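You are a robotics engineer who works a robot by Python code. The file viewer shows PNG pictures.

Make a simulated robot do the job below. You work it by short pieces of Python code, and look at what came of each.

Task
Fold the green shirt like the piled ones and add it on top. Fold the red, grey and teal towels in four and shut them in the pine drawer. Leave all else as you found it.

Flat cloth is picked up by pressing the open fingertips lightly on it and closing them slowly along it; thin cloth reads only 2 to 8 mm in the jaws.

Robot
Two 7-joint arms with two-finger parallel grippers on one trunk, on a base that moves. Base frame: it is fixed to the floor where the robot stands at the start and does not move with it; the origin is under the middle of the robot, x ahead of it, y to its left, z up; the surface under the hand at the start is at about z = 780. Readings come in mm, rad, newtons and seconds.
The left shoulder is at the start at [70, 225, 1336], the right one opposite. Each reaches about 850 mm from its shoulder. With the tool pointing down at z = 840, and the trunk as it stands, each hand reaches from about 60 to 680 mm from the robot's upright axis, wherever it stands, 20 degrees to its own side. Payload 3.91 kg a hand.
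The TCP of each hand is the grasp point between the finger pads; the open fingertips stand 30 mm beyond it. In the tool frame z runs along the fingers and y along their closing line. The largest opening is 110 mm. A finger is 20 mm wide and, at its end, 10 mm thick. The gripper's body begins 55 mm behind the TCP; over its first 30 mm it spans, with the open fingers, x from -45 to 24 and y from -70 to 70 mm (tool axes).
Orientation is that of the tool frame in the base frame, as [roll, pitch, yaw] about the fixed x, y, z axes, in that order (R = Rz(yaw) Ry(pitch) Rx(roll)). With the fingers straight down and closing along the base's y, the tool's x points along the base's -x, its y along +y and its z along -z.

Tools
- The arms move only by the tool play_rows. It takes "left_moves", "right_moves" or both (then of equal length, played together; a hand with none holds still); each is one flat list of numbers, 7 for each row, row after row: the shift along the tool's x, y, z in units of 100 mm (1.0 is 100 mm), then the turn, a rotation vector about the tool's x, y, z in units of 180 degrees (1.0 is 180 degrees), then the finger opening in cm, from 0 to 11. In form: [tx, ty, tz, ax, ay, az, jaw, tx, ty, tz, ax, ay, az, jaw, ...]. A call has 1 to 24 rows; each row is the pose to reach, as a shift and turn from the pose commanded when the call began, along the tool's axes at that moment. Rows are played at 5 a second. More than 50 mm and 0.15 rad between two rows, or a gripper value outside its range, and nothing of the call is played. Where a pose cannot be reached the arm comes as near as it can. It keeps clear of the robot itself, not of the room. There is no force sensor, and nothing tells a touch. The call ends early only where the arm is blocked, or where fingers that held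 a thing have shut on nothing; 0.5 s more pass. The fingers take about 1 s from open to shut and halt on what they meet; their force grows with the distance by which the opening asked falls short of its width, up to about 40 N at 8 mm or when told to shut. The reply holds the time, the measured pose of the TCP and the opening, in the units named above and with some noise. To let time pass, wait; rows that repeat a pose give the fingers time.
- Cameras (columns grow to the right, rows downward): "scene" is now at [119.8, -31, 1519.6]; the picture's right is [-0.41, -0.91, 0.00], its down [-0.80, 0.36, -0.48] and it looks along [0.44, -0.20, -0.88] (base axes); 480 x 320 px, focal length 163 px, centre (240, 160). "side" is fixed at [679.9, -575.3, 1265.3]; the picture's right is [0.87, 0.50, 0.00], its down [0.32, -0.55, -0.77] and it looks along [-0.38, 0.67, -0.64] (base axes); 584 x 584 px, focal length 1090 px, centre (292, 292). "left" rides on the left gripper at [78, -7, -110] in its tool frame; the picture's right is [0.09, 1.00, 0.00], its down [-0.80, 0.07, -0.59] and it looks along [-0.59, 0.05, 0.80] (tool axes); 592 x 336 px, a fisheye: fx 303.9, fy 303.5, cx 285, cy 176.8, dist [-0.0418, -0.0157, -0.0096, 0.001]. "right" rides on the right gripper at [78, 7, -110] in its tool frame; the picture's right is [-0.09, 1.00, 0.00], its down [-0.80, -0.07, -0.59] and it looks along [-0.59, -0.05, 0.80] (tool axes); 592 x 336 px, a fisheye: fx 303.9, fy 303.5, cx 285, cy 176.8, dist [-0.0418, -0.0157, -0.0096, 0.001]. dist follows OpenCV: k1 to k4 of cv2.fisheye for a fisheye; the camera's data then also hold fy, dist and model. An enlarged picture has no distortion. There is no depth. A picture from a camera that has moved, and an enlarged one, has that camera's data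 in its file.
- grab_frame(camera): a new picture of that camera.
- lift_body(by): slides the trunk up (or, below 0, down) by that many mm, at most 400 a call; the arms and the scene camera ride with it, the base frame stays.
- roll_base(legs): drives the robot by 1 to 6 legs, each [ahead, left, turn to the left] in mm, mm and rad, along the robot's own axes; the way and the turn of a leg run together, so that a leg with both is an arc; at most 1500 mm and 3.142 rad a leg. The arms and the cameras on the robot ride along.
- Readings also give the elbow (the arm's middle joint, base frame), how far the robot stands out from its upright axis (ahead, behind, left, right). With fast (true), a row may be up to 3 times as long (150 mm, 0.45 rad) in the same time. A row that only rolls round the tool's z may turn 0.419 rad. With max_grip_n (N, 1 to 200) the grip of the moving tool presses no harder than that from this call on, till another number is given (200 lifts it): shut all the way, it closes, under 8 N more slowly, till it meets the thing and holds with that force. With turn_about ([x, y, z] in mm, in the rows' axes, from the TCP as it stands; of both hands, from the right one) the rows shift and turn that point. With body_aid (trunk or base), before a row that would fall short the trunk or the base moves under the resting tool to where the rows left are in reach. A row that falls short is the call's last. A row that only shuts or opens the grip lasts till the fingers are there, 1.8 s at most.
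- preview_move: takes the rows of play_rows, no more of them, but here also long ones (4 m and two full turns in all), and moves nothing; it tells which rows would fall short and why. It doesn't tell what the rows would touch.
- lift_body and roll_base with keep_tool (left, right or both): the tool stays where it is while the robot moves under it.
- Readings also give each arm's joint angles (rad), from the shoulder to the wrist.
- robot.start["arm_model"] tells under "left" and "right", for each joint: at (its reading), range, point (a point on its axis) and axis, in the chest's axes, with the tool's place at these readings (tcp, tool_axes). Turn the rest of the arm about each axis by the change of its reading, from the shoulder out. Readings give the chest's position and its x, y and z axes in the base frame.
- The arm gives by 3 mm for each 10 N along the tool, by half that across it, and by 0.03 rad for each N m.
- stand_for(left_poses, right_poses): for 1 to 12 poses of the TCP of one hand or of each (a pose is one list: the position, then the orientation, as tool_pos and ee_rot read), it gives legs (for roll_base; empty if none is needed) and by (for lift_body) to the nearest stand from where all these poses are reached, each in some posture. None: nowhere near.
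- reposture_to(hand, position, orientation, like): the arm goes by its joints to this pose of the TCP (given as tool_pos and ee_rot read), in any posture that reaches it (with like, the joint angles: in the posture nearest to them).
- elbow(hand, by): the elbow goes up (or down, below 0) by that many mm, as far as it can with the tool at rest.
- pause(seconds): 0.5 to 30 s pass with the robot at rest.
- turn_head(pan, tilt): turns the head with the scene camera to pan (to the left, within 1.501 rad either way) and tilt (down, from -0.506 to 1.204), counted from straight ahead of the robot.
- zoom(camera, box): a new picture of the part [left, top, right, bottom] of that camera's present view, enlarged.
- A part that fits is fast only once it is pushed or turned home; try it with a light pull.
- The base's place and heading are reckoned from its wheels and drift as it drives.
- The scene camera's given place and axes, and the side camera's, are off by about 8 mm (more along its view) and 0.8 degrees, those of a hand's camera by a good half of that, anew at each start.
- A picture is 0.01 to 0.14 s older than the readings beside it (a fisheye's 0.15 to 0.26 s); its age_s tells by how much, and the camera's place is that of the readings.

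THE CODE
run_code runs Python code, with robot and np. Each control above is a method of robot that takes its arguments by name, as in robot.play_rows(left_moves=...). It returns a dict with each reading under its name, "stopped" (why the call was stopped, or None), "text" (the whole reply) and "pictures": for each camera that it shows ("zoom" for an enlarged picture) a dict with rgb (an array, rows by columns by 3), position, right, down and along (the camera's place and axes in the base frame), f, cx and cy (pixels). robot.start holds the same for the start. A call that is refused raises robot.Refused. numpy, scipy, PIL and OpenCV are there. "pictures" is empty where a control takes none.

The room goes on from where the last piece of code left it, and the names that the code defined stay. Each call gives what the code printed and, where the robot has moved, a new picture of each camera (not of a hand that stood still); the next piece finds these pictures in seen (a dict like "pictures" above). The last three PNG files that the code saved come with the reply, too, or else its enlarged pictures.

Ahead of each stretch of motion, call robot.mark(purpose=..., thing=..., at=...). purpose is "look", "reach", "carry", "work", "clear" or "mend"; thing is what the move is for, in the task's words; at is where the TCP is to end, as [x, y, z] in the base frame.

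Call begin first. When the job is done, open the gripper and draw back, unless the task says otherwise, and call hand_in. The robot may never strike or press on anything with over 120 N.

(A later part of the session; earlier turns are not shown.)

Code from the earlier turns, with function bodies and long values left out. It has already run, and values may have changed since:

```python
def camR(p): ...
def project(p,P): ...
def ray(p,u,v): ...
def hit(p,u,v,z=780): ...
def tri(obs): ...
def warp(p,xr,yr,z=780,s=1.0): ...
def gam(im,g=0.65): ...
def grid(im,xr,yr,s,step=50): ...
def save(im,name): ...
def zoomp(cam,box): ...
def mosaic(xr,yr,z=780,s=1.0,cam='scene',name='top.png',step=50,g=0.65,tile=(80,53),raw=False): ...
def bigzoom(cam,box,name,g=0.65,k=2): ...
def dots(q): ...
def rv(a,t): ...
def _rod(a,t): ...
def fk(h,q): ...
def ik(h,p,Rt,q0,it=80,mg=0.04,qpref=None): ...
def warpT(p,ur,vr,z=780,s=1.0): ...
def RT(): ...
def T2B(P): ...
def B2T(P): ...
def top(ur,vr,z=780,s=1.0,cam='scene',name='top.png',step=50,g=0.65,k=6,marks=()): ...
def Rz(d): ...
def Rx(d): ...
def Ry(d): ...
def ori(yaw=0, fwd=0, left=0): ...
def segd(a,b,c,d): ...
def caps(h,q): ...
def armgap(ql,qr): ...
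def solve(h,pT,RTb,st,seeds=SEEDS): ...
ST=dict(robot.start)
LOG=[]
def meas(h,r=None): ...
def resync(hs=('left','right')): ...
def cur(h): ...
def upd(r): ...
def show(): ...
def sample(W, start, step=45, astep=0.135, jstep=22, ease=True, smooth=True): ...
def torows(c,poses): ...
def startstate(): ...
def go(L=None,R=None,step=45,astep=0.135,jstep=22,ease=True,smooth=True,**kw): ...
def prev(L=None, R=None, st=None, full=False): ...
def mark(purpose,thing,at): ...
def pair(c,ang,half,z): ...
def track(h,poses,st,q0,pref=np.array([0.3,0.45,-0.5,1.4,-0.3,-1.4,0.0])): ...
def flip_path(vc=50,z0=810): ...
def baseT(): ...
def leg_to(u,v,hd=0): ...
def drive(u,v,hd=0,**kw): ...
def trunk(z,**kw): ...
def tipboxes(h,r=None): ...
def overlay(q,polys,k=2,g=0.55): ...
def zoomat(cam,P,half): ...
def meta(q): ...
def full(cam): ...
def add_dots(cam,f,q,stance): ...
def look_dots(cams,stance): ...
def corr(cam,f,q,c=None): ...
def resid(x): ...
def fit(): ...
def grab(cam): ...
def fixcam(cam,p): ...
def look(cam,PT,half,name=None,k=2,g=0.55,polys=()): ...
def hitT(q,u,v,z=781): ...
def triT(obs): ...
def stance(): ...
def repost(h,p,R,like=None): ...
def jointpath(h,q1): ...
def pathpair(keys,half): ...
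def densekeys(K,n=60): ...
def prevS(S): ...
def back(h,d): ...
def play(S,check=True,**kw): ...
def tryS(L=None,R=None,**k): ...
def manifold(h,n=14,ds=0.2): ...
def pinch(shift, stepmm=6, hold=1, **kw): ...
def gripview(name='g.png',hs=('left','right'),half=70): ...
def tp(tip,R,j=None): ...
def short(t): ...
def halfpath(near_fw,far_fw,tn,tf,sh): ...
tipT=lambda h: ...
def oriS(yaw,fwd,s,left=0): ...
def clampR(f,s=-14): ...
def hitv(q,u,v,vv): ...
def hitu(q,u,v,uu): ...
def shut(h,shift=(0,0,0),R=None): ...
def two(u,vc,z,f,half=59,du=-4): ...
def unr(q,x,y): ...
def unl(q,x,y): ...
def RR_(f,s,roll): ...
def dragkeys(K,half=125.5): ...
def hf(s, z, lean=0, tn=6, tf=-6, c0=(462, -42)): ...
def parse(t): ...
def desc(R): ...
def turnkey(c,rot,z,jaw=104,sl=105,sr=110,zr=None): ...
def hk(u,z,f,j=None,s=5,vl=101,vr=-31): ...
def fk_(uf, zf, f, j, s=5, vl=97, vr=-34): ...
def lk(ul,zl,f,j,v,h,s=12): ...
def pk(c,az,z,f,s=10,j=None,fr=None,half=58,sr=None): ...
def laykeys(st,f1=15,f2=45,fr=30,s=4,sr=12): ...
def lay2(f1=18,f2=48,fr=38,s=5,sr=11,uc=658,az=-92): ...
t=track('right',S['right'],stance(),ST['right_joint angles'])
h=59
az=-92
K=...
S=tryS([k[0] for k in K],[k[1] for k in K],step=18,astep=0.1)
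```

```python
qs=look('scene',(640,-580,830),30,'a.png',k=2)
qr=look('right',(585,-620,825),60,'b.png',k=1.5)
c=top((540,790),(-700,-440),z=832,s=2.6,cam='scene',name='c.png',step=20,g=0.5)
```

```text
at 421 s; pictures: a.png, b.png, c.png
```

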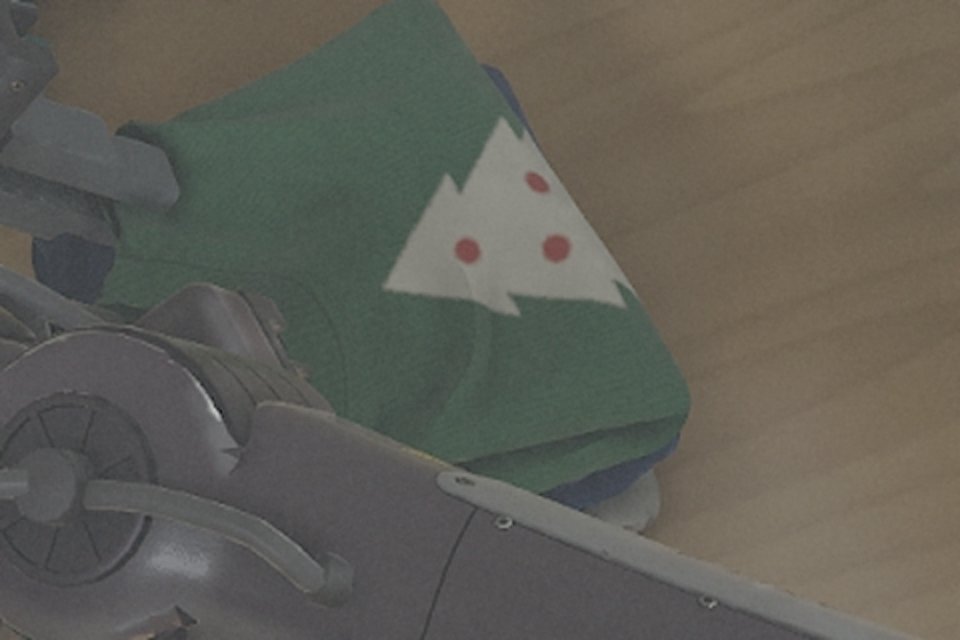

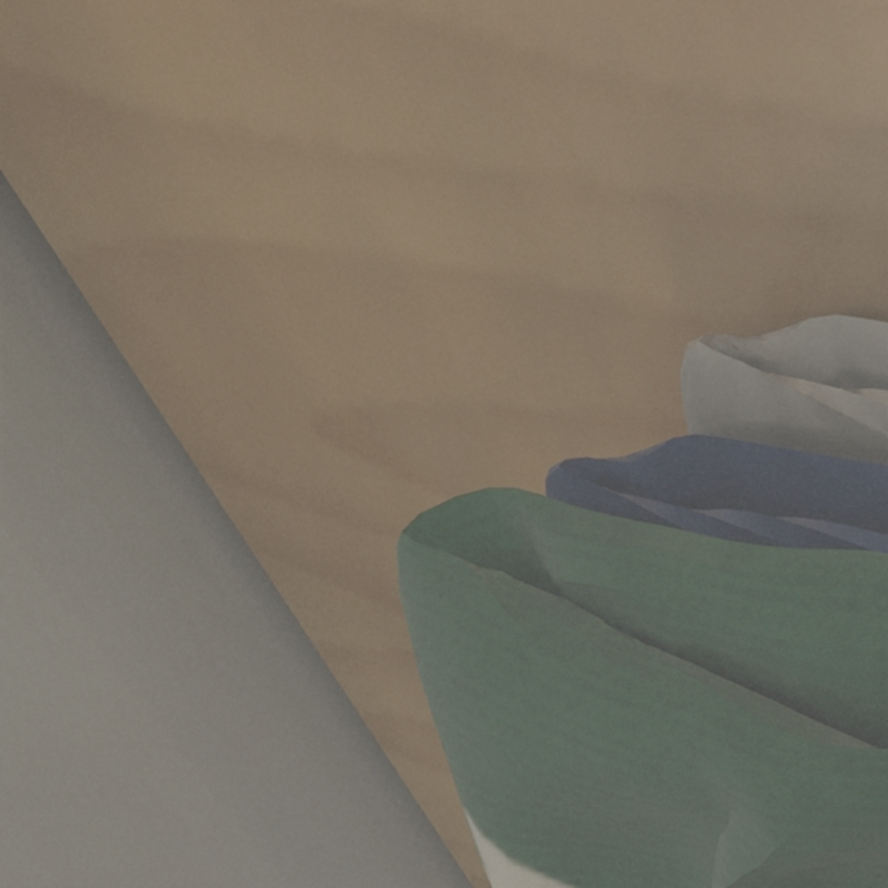

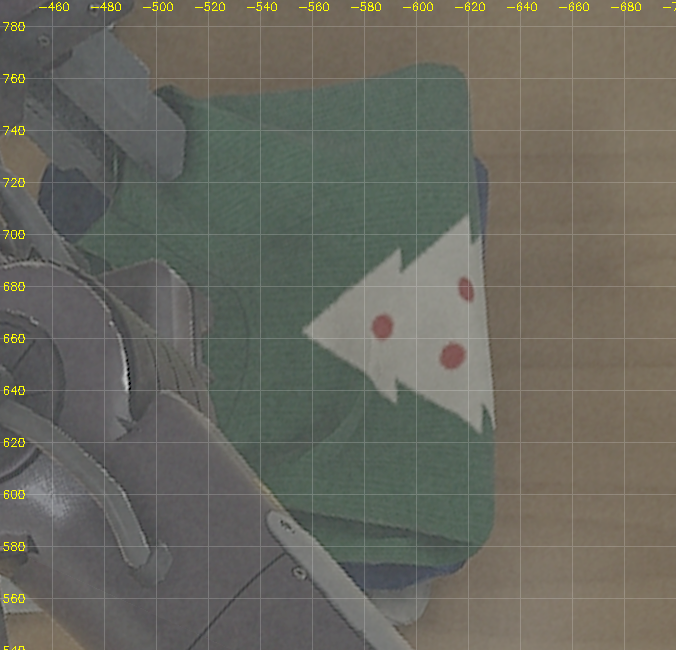

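```python
K1=[pk((658,-493),az,836,45,5,fr=30,half=h,sr=11,j=0)]
K2=[pk((658,-491),az,836,45,5,fr=30,half=h,sr=11,j=28)]
K3=[pk((659,-470),az,837,45,5,fr=26,half=h,sr=11,j=28),pk((660,-445),az,838,45,5,fr=20,half=h,sr=11,j=28),pk((660,-432),az,870,45,5,fr=16,half=h,sr=11,j=28)]
KK=K1+K2+K3
print(short(prev([k[0] for k in KK],[k[1] for k in KK])))
```

```text
OK
at 421 s; pictures: scene, side
```

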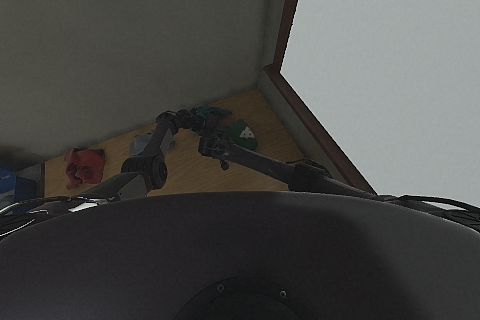

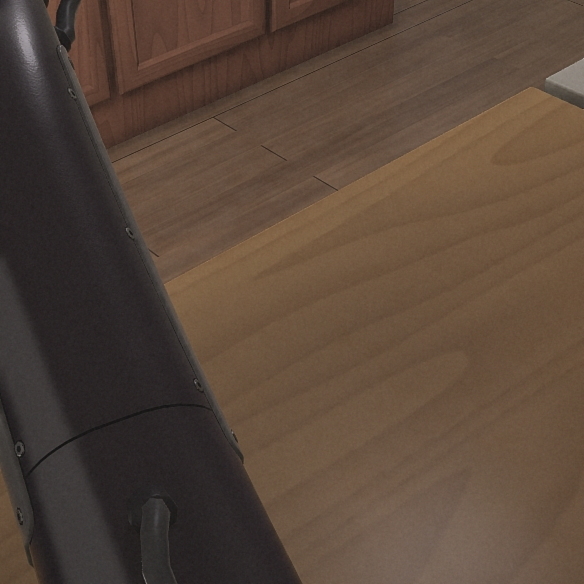

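```python
go([k[0] for k in K1],[k[1] for k in K1],step=12)
mark('clear','green shirt',(660,-430,862))
go([k[0] for k in K2],[k[1] for k in K2],jstep=30)
gripview('g0.png',half=110)
go([k[0] for k in K3[:2]],[k[1] for k in K3[:2]],step=10); show()
gripview('g.png',half=140)
qs=look('scene',(650,-530,830),36,'a.png',k=2)
```

```text
left T [ 723.1 -427.1  863.3] d [ 0.7 -1.   4.2] jaw 27.3 q [0.565, 0.183, 0.106, 0.593, -1.206, -0.581, -1.967]
right T [ 596.2 -430.9  866.8] d [0.6 1.8 1.1] jaw 28.1 q [0.503, -0.133, -1.154, 1.056, -0.11, -1.468, 0.791]
t 425.2 base [ 143. -327.] -24.3 chest z 1379.1 out [640.0, 260.0, 390.0, 290.0]
at 425 s; pictures: scene, right, left, side, g0.png, g.png, a.png
```

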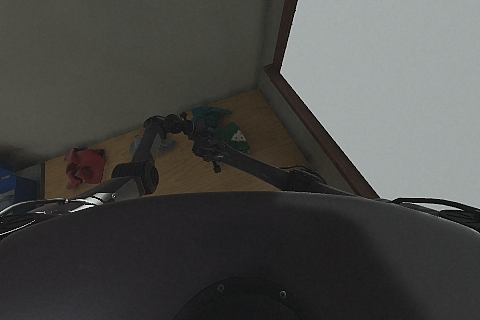

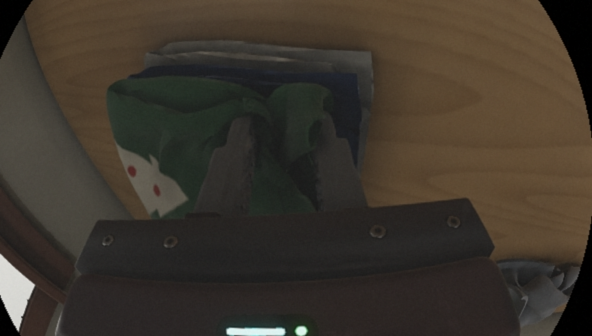

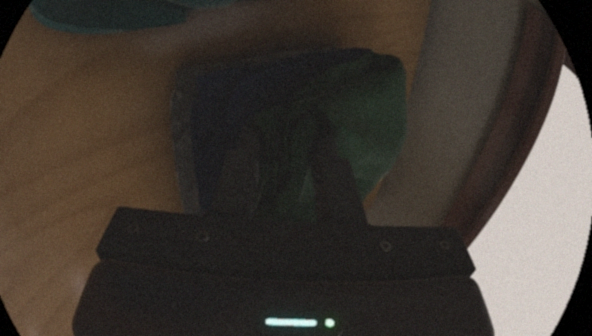

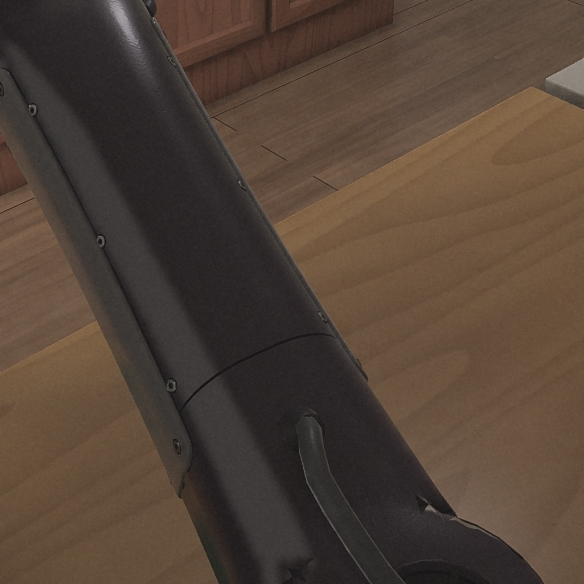

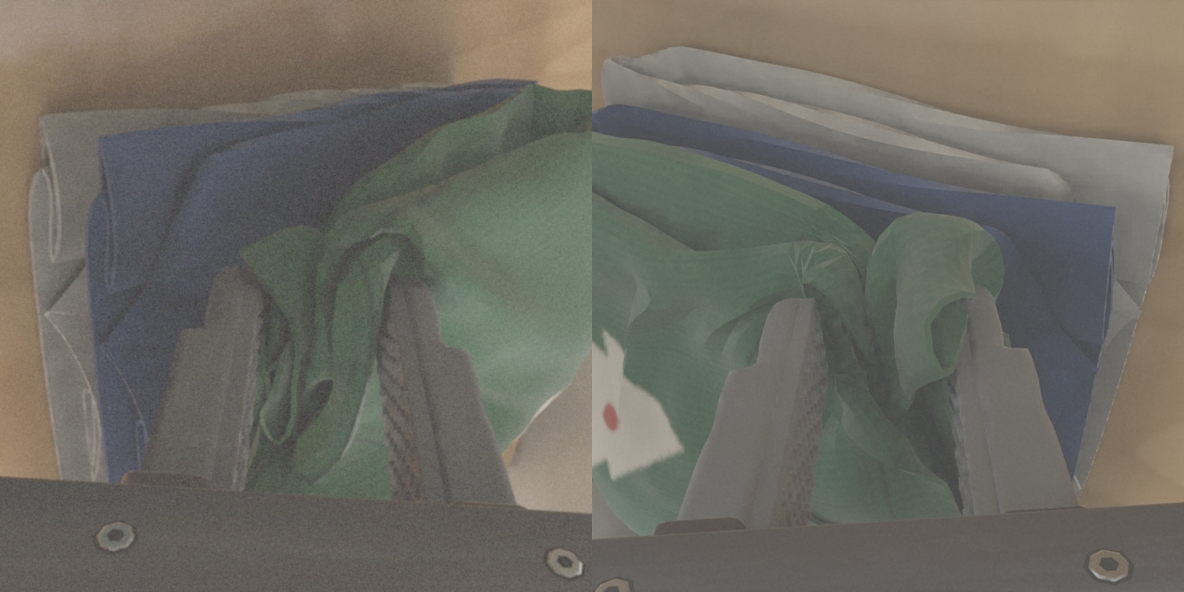

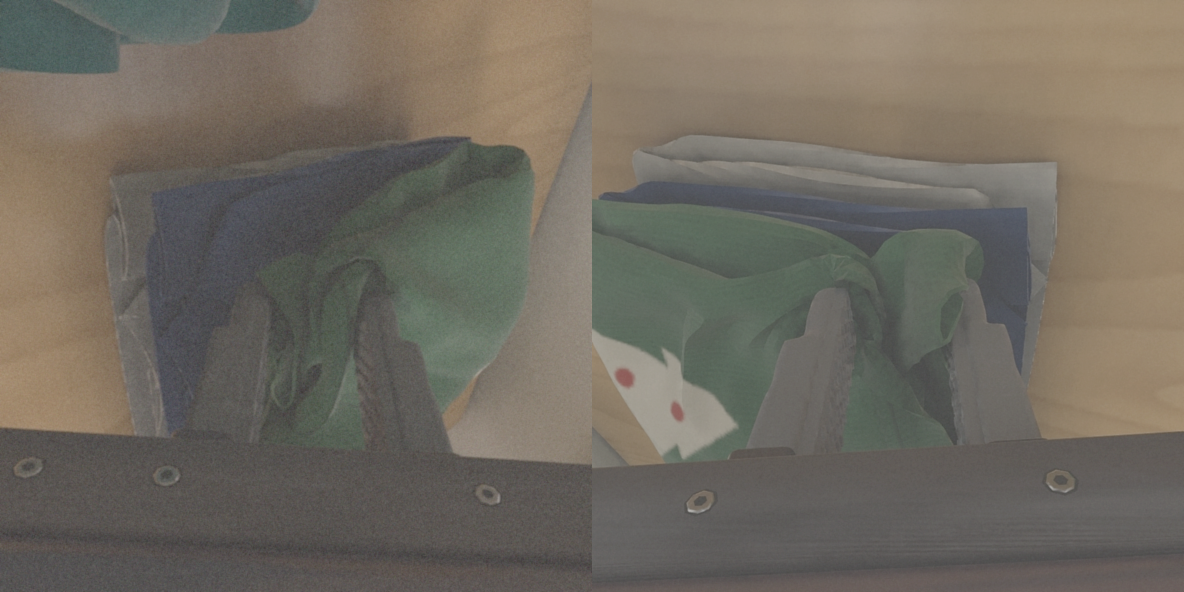

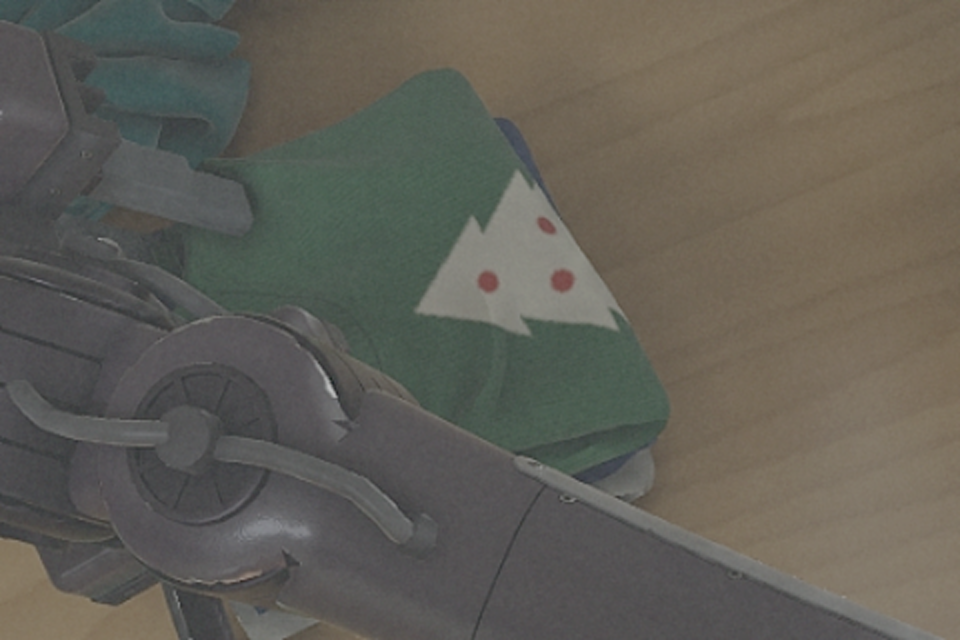

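```python
c=top((540,800),(-680,-380),z=832,s=2.6,cam='scene',name='c.png',step=20,g=0.5)
b=top((530,790),(-640,-360),z=783,s=2.6,cam='right',name='b.png',step=20,k=3,g=0.45)
a=top((560,820),(-640,-360),z=783,s=2.6,cam='left',name='a.png',step=20,k=3,g=0.45)
show(); print(tipT('left'),tipT('right')); print(LOG[-1])
```

```text
left T [ 723.1 -427.1  863.3] d [ 0.7 -1.   4.2] jaw 27.3 q [0.565, 0.183, 0.106, 0.593, -1.206, -0.581, -1.967]
right T [ 596.2 -430.9  866.8] d [0.6 1.8 1.1] jaw 28.1 q [0.503, -0.133, -1.154, 1.056, -0.11, -1.468, 0.791]
t 425.2 base [ 143. -327.] -24.3 chest z 1379.1 out [640.0, 260.0, 390.0, 290.0]
[ 719.84 -448.42  842.48] [ 601.66 -441.2   839.15]
time: 425.2
left_tool_pos: [566.6, -619.8, 863.3]
left_ee_rot: [2.339, 0.052, -0.396]
left_gripper_width: 27.3
left_joint angles: [0.565, 0.183, 0.106, 0.593, -1.206, -0.581, -1.967]
left_elbow: [410.0, -304.0, 1141.0]
right_tool_pos: [444.2, -586.4, 866.8]
right_ee_rot: [-2.786, 0.183, 2.874]
right_gripper_width: 28.1
right_joint angles: [0.503, -0.133, -1.154, 1.056, -0.11, -1.468, 0.791]
right_elbow: [95.0, -624.0, 1125.0]
left joints allow a turn about the tool's z of: [2.967, -3.142]
right joints allow a turn about the tool's z of: [0.524, -2.618]
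trunk travel left (down, up): [-874.0, 66.0]
robot x, y, heading: [41.1, -354.4, -0.721]
stands out: [640.0, 260.0, 390.0, 290.0]
chest position: [44.3, -356.5, 1379.1]
chest axes: [[0.7518, -0.6594, -0.003], [0.6594, 0.7518, -0.0003], [0.0025, -0.0017, 1.0]]
head pan, tilt: [0.0, 1.152]
at 425 s; pictures: c.png, b.png, a.png
```

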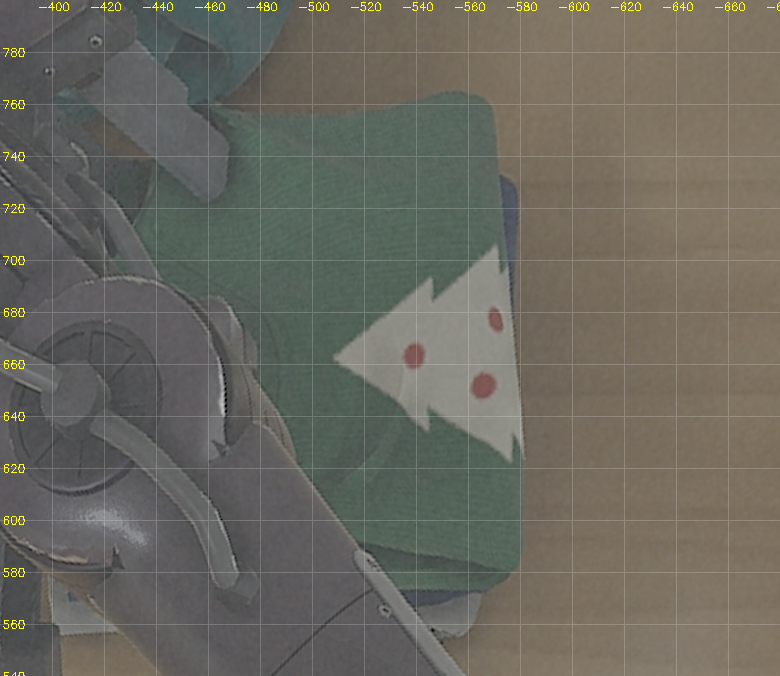

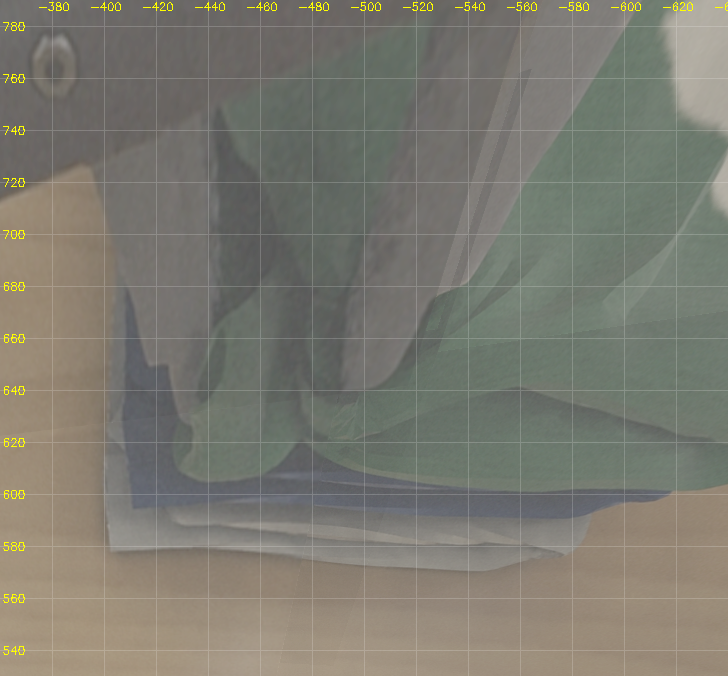

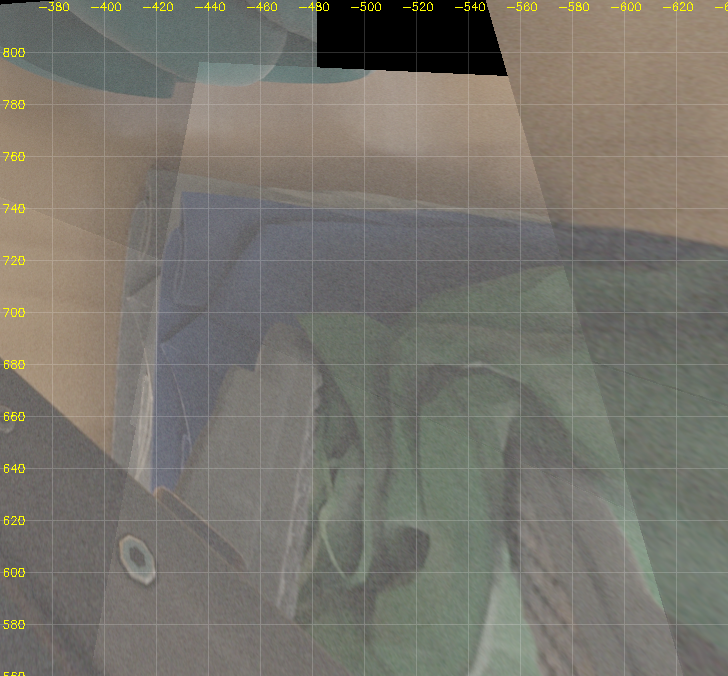

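```python
mark('mend','pile of shirts',(658,-474,860))
KB=[pk((659,-470),az,838,45,5,fr=26,half=h,sr=11,j=28),pk((658,-494),az,837,45,5,fr=29,half=h,sr=11,j=28)]
go([k[0] for k in KB],[k[1] for k in KB],step=9); show()
c=top((540,800),(-680,-420),z=832,s=2.6,cam='scene',name='c.png',step=20,g=0.5)
b=top((530,790),(-680,-400),z=783,s=2.6,cam='right',name='b.png',step=20,k=3,g=0.45)
gripview('g.png',half=110)
```

```text
left T [ 722.6 -471.4  863.2] d [2.3 3.6 5.1] jaw 27.7 q [0.639, 0.117, 0.049, 0.501, -1.101, -0.585, -1.991]
right T [ 595.  -472.1  867.7] d [1.2 5.4 4.9] jaw 28.1 q [0.559, -0.079, -1.239, 1.052, -0.094, -1.522, 0.796]
t 427.0 base [ 143. -327.] -24.3 chest z 1379.2 out [660.0, 260.0, 350.0, 280.0]
at 430 s; pictures: scene, right, left, side, c.png, b.png, g.png
```

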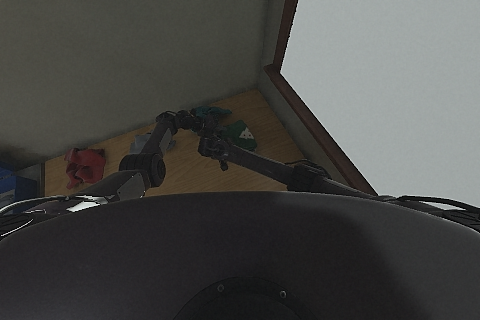

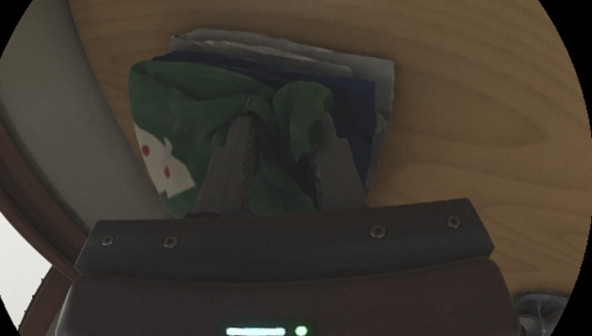

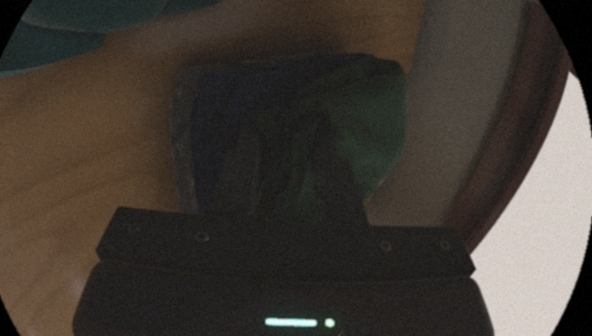

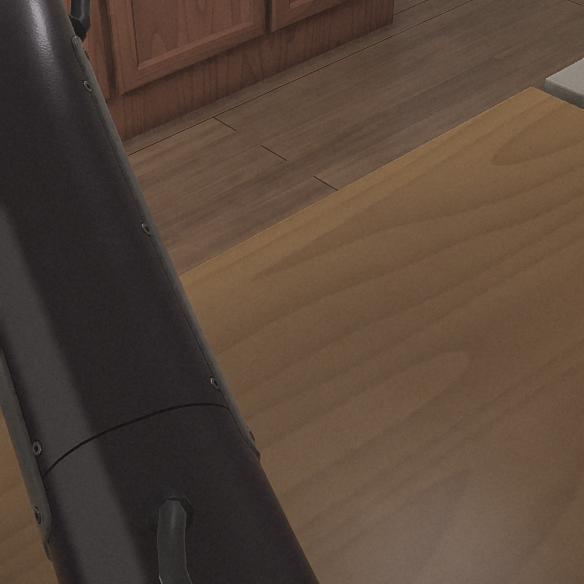

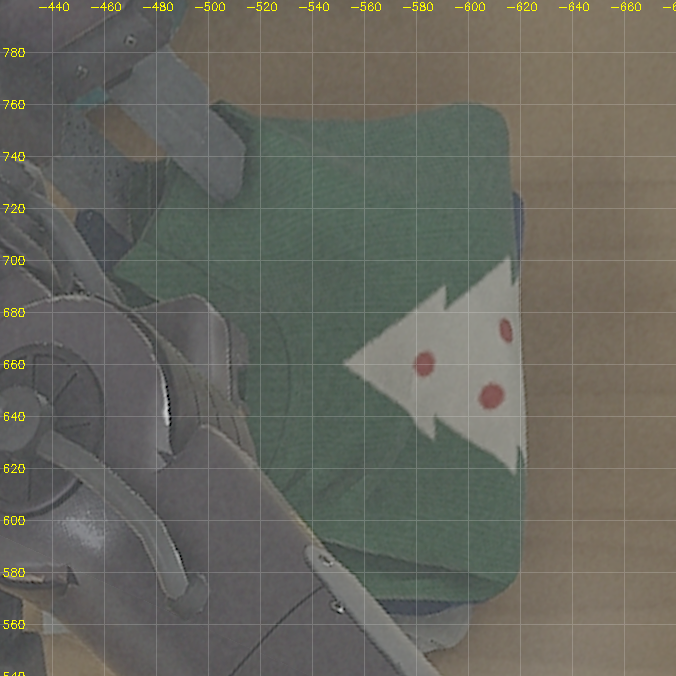

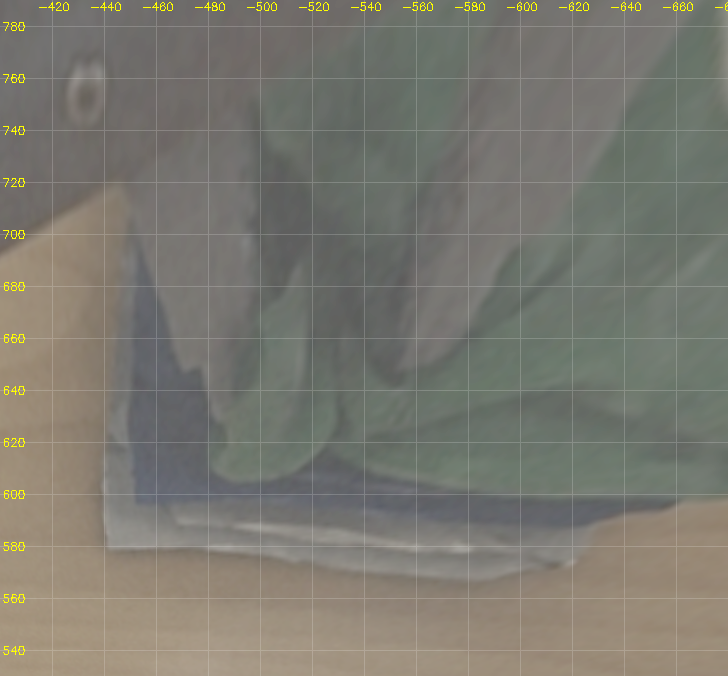

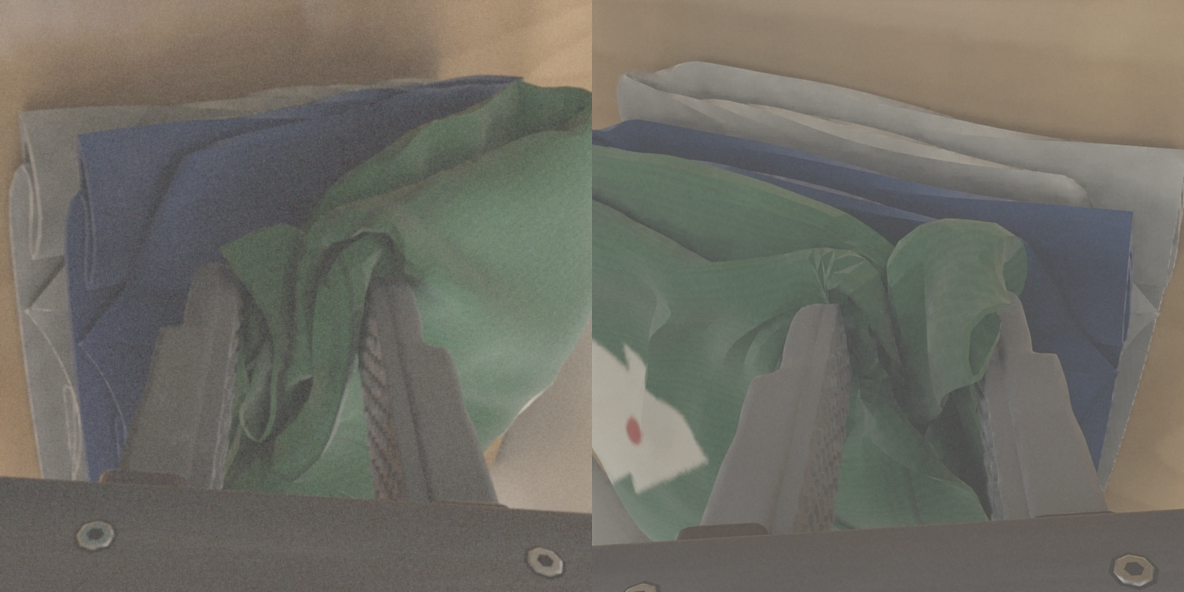

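```python
mark('clear','green shirt',(659,-440,880))
KB=[pk((659,-489),az,848,45,5,fr=28,half=h,sr=11,j=28),pk((659,-478),az,853,45,5,fr=26,half=h,sr=11,j=28),pk((660,-460),az,855,45,5,fr=22,half=h,sr=11,j=28)]
go([k[0] for k in KB],[k[1] for k in KB],step=8); show()
c=top((540,800),(-680,-420),z=832,s=2.6,cam='scene',name='c.png',step=20,g=0.5)
gripview('g.png',half=110)
```

```text
left T [ 722.4 -440.6  876.1] d [ 0.1  0.4 -0. ] jaw 28.5 q [0.555, 0.15, 0.127, 0.663, -1.222, -0.648, -1.908]
right T [ 595.1 -445.9  882.1] d [-0.6  0.8 -0.2] jaw 28.5 q [0.506, -0.089, -1.154, 1.133, -0.108, -1.531, 0.77]
t 432.8 base [ 143. -327.] -24.3 chest z 1379.2 out [650.0, 260.0, 380.0, 280.0]
at 433 s; pictures: scene, right, left, side, c.png, g.png
```

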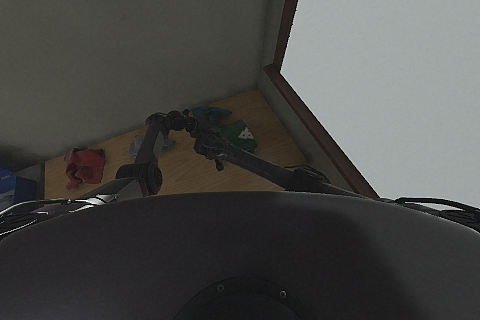

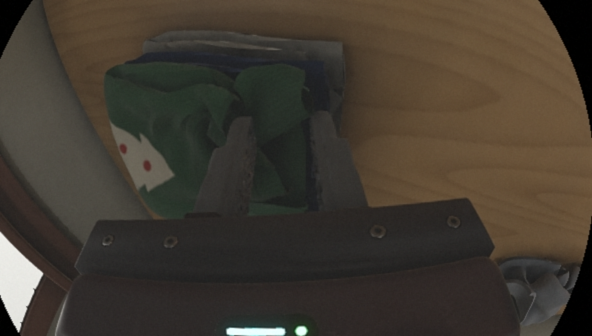

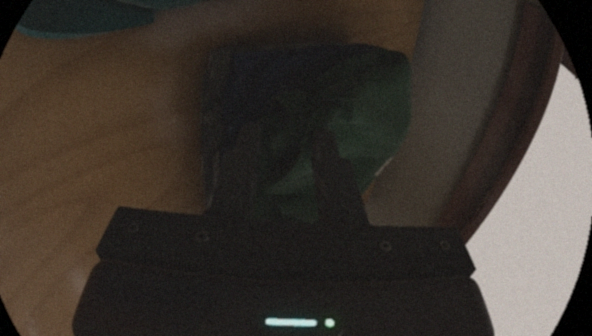

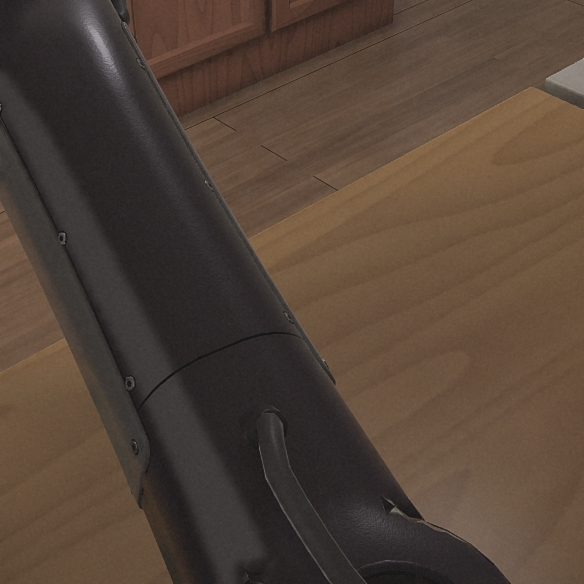

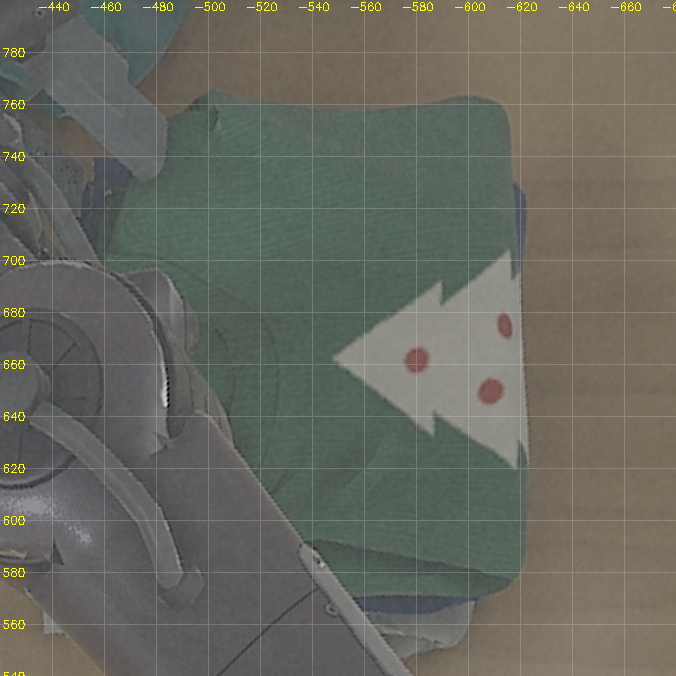

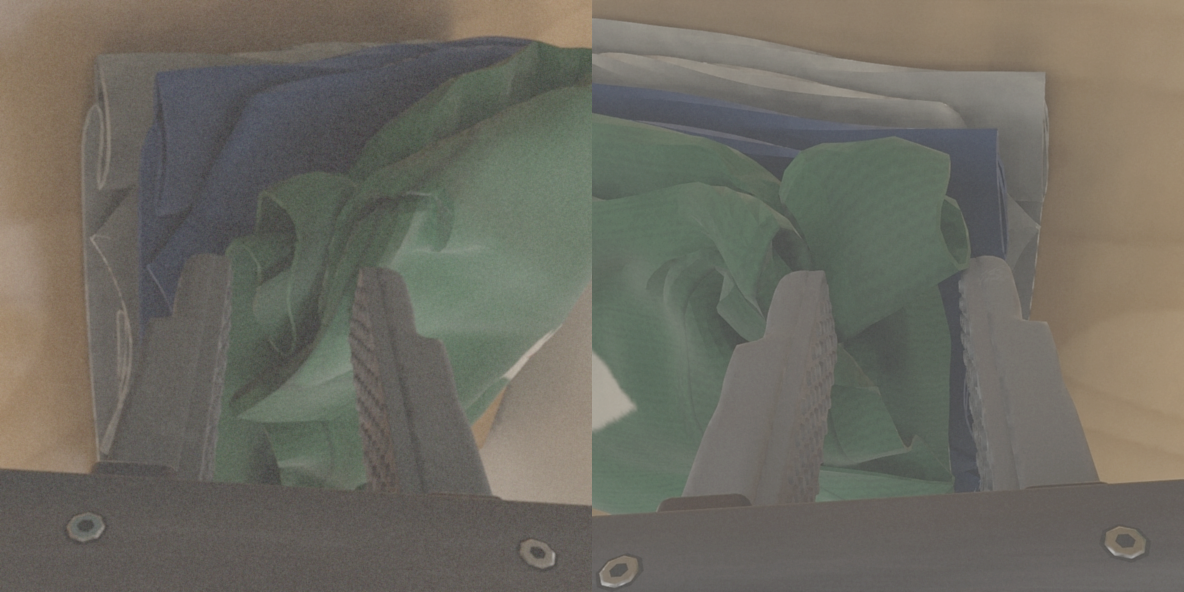

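```python
KB=[pk((660,-440),az,857,45,5,fr=19,half=h,sr=11,j=28),pk((660,-425),az,880,42,5,fr=15,half=h,sr=11,j=28)]
S=tryS([k[0] for k in KB],[k[1] for k in KB],step=12); play(S); show()
a=look('left',(700,-500,835),90,'a.png',k=1.5,g=0.45)
b=look('right',(620,-500,835),90,'b.png',k=1.5,g=0.45)
c=top((540,800),(-680,-420),z=832,s=2.6,cam='scene',name='c.png',step=20,g=0.5)
```

```text
6 every row is in reach
left T [ 721.9 -406.8  901.9] d [-0.4  0.3 -0.3] jaw 28.5 q [0.489, 0.195, 0.148, 0.862, -1.363, -0.709, -1.731]
right T [ 595.6 -414.1  908.3] d [ 0.   1.1 -0.1] jaw 28.5 q [0.452, -0.12, -1.059, 1.222, -0.126, -1.553, 0.742]
t 434.6 base [ 143. -327.] -24.3 chest z 1379.2 out [640.0, 260.0, 410.0, 280.0]
at 435 s; pictures: scene, right, left, side, a.png, b.png, c.png
```

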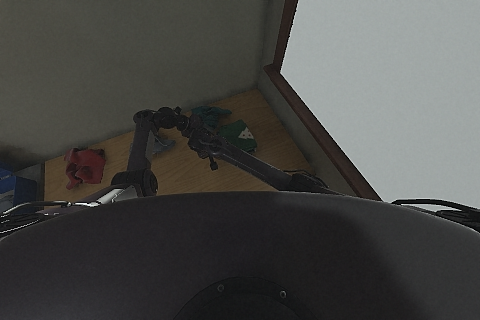

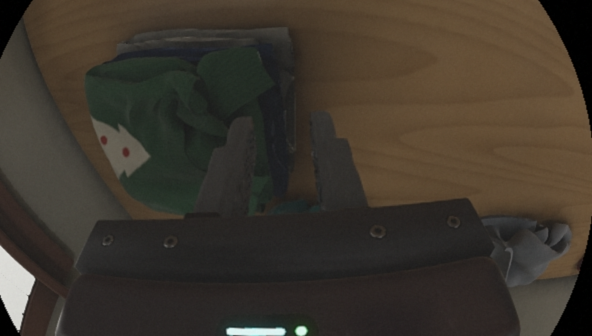

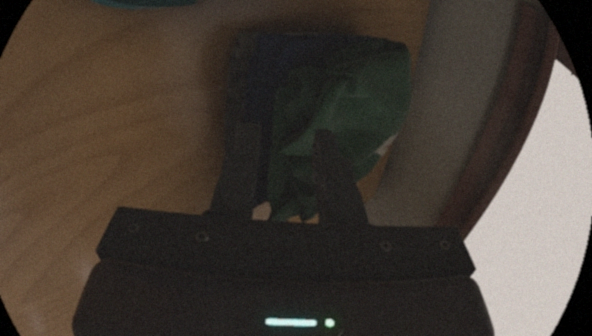

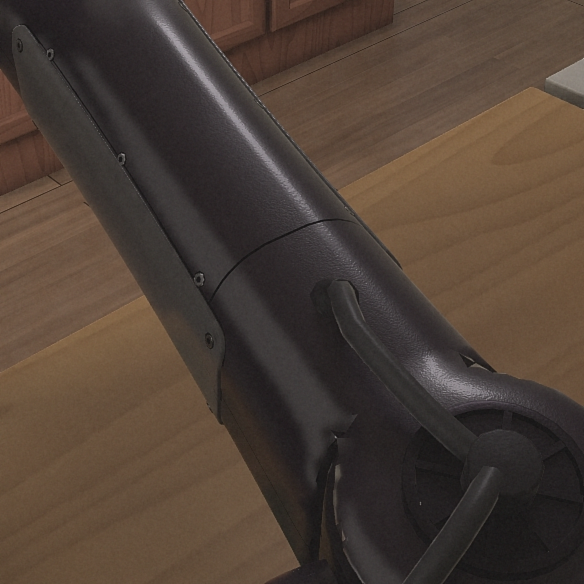

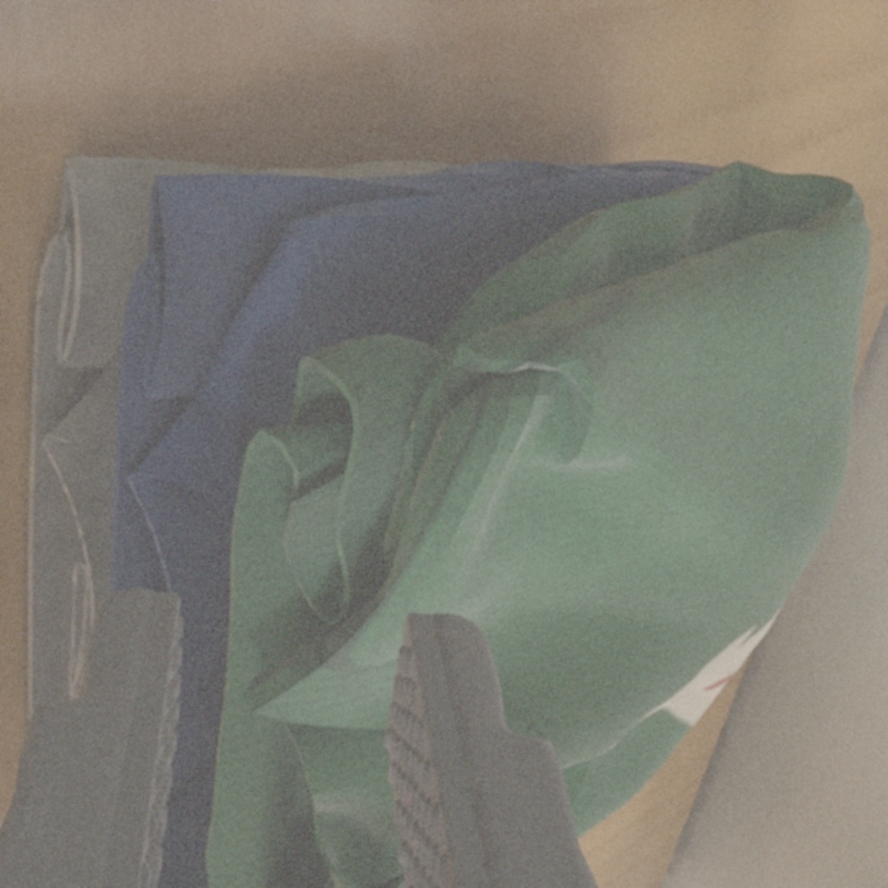

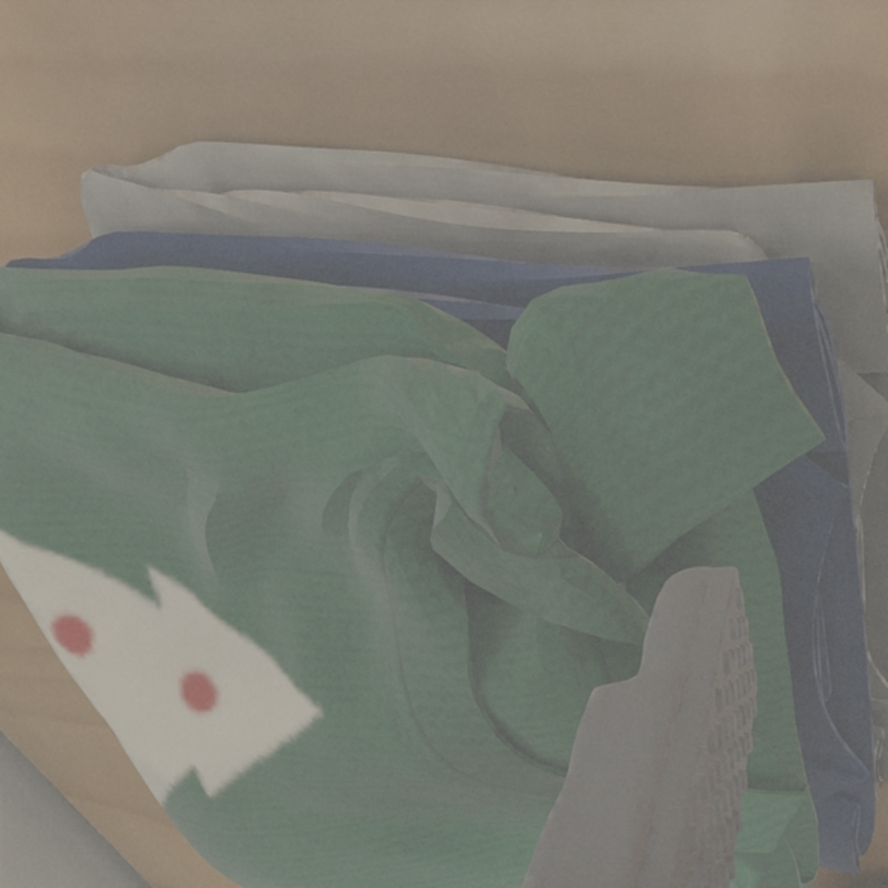

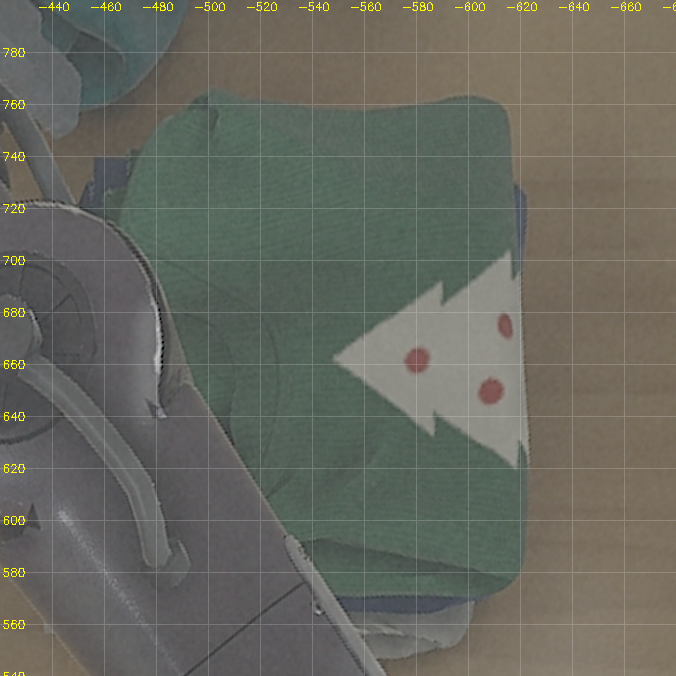

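```python
b=top((560,700),(-570,-430),z=848,s=5,cam='right',name='b.png',step=10,k=4,g=0.45)
ql=look('left',(610,-495,848),40,'a.png',k=1.5,g=0.45)
qr=look('right',(610,-495,848),60,'c.png',k=1.5,g=0.45)
```

```text
at 435 s; pictures: b.png, a.png, c.png
```

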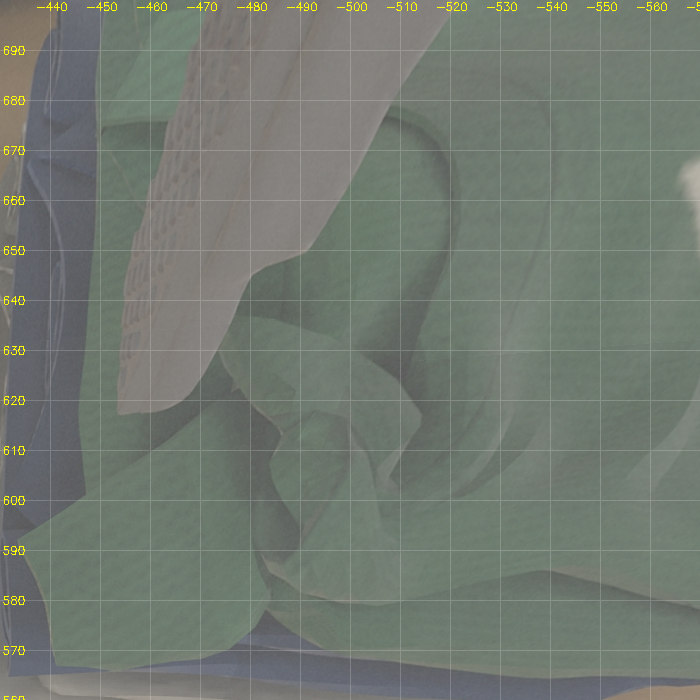

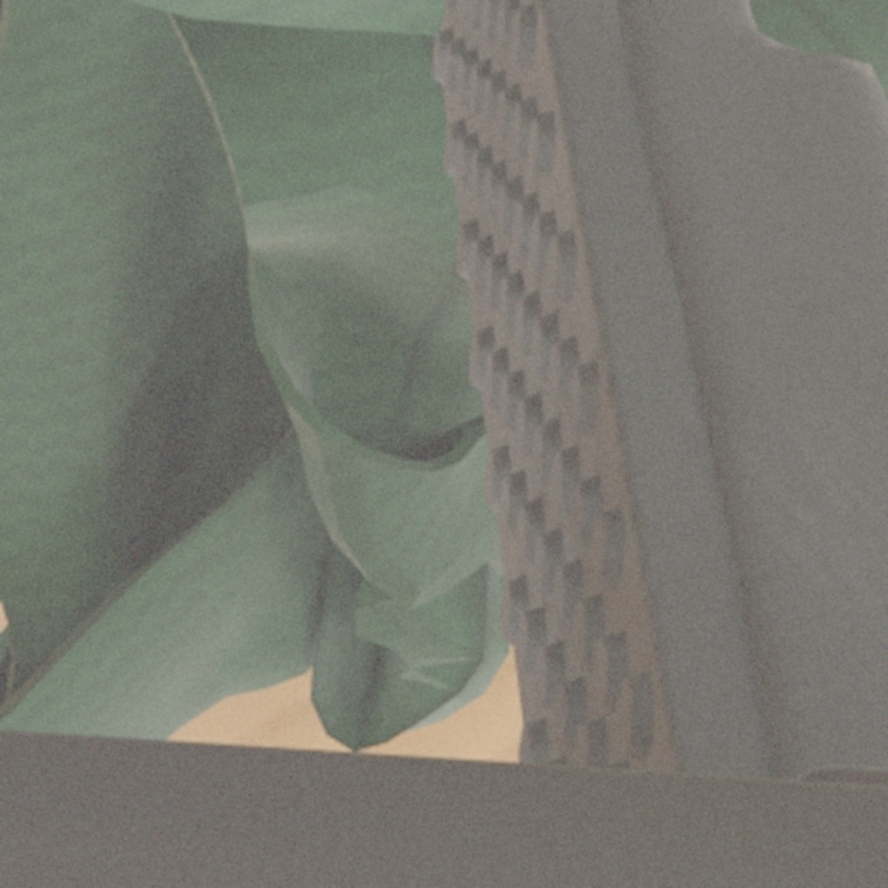

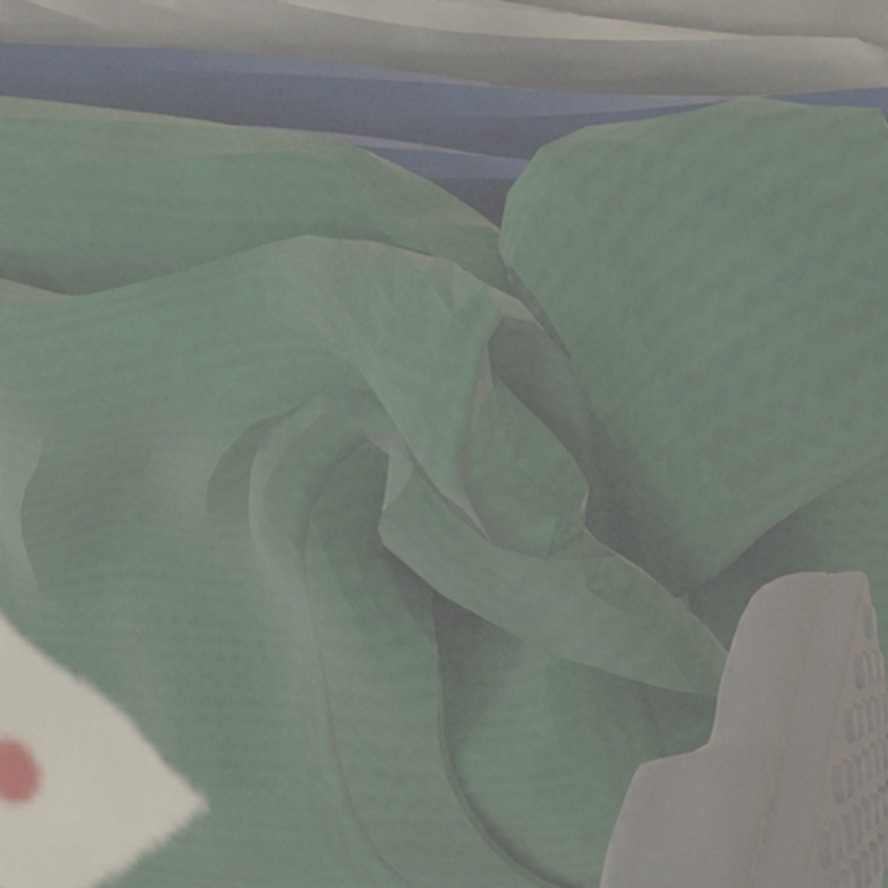

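```python
for pr in [(550,555),(488,342),(587,490),(380,535),(490,547)]:
    print(pr,triT([(ql,357,750),(qr,*pr)]))
print('fold-back edge',triT([(ql,488,562),(qr,380,535)]))
print('notch',triT([(ql,293,428),(qr,690,597)]))
print('collar', triT([(ql,420,462),(qr,560,660)]))
```

```text
(550, 555) (array([ 600.7, -473.6,  866.4]), array([3.4, 3.4]))
(488, 342) (array([ 584.7, -481.8,  856.6]), array([0.9, 0.9]))
(587, 490) (array([ 597.3, -473.2,  862.8]), array([0.3, 0.3]))
(380, 535) (array([ 594.4, -482.4,  867.7]), array([10., 10.]))
(490, 547) (array([ 598.4, -476.9,  866.8]), array([5.8, 5.8]))
fold-back edge (array([ 603.1, -496.5,  860.6]), array([4.4, 4.4]))
notch (array([ 622.5, -476.3,  847.6]), array([0.1, 0.1]))
collar (array([ 621.9, -484.9,  858.4]), array([2.8, 2.8]))
at 435 s; pictures: none, as the robot has not moved
```

```python
q=look('scene',(880,-480,800),30,'a.png',k=2,g=0.45)
c=top((740,1000),(-660,-330),z=790,s=2.6,cam='scene',name='c.png',step=20,g=0.45)
q=look('scene',(860,-120,800),30,'b.png',k=2,g=0.45)
```

```text
at 435 s; pictures: a.png, c.png, b.png
```

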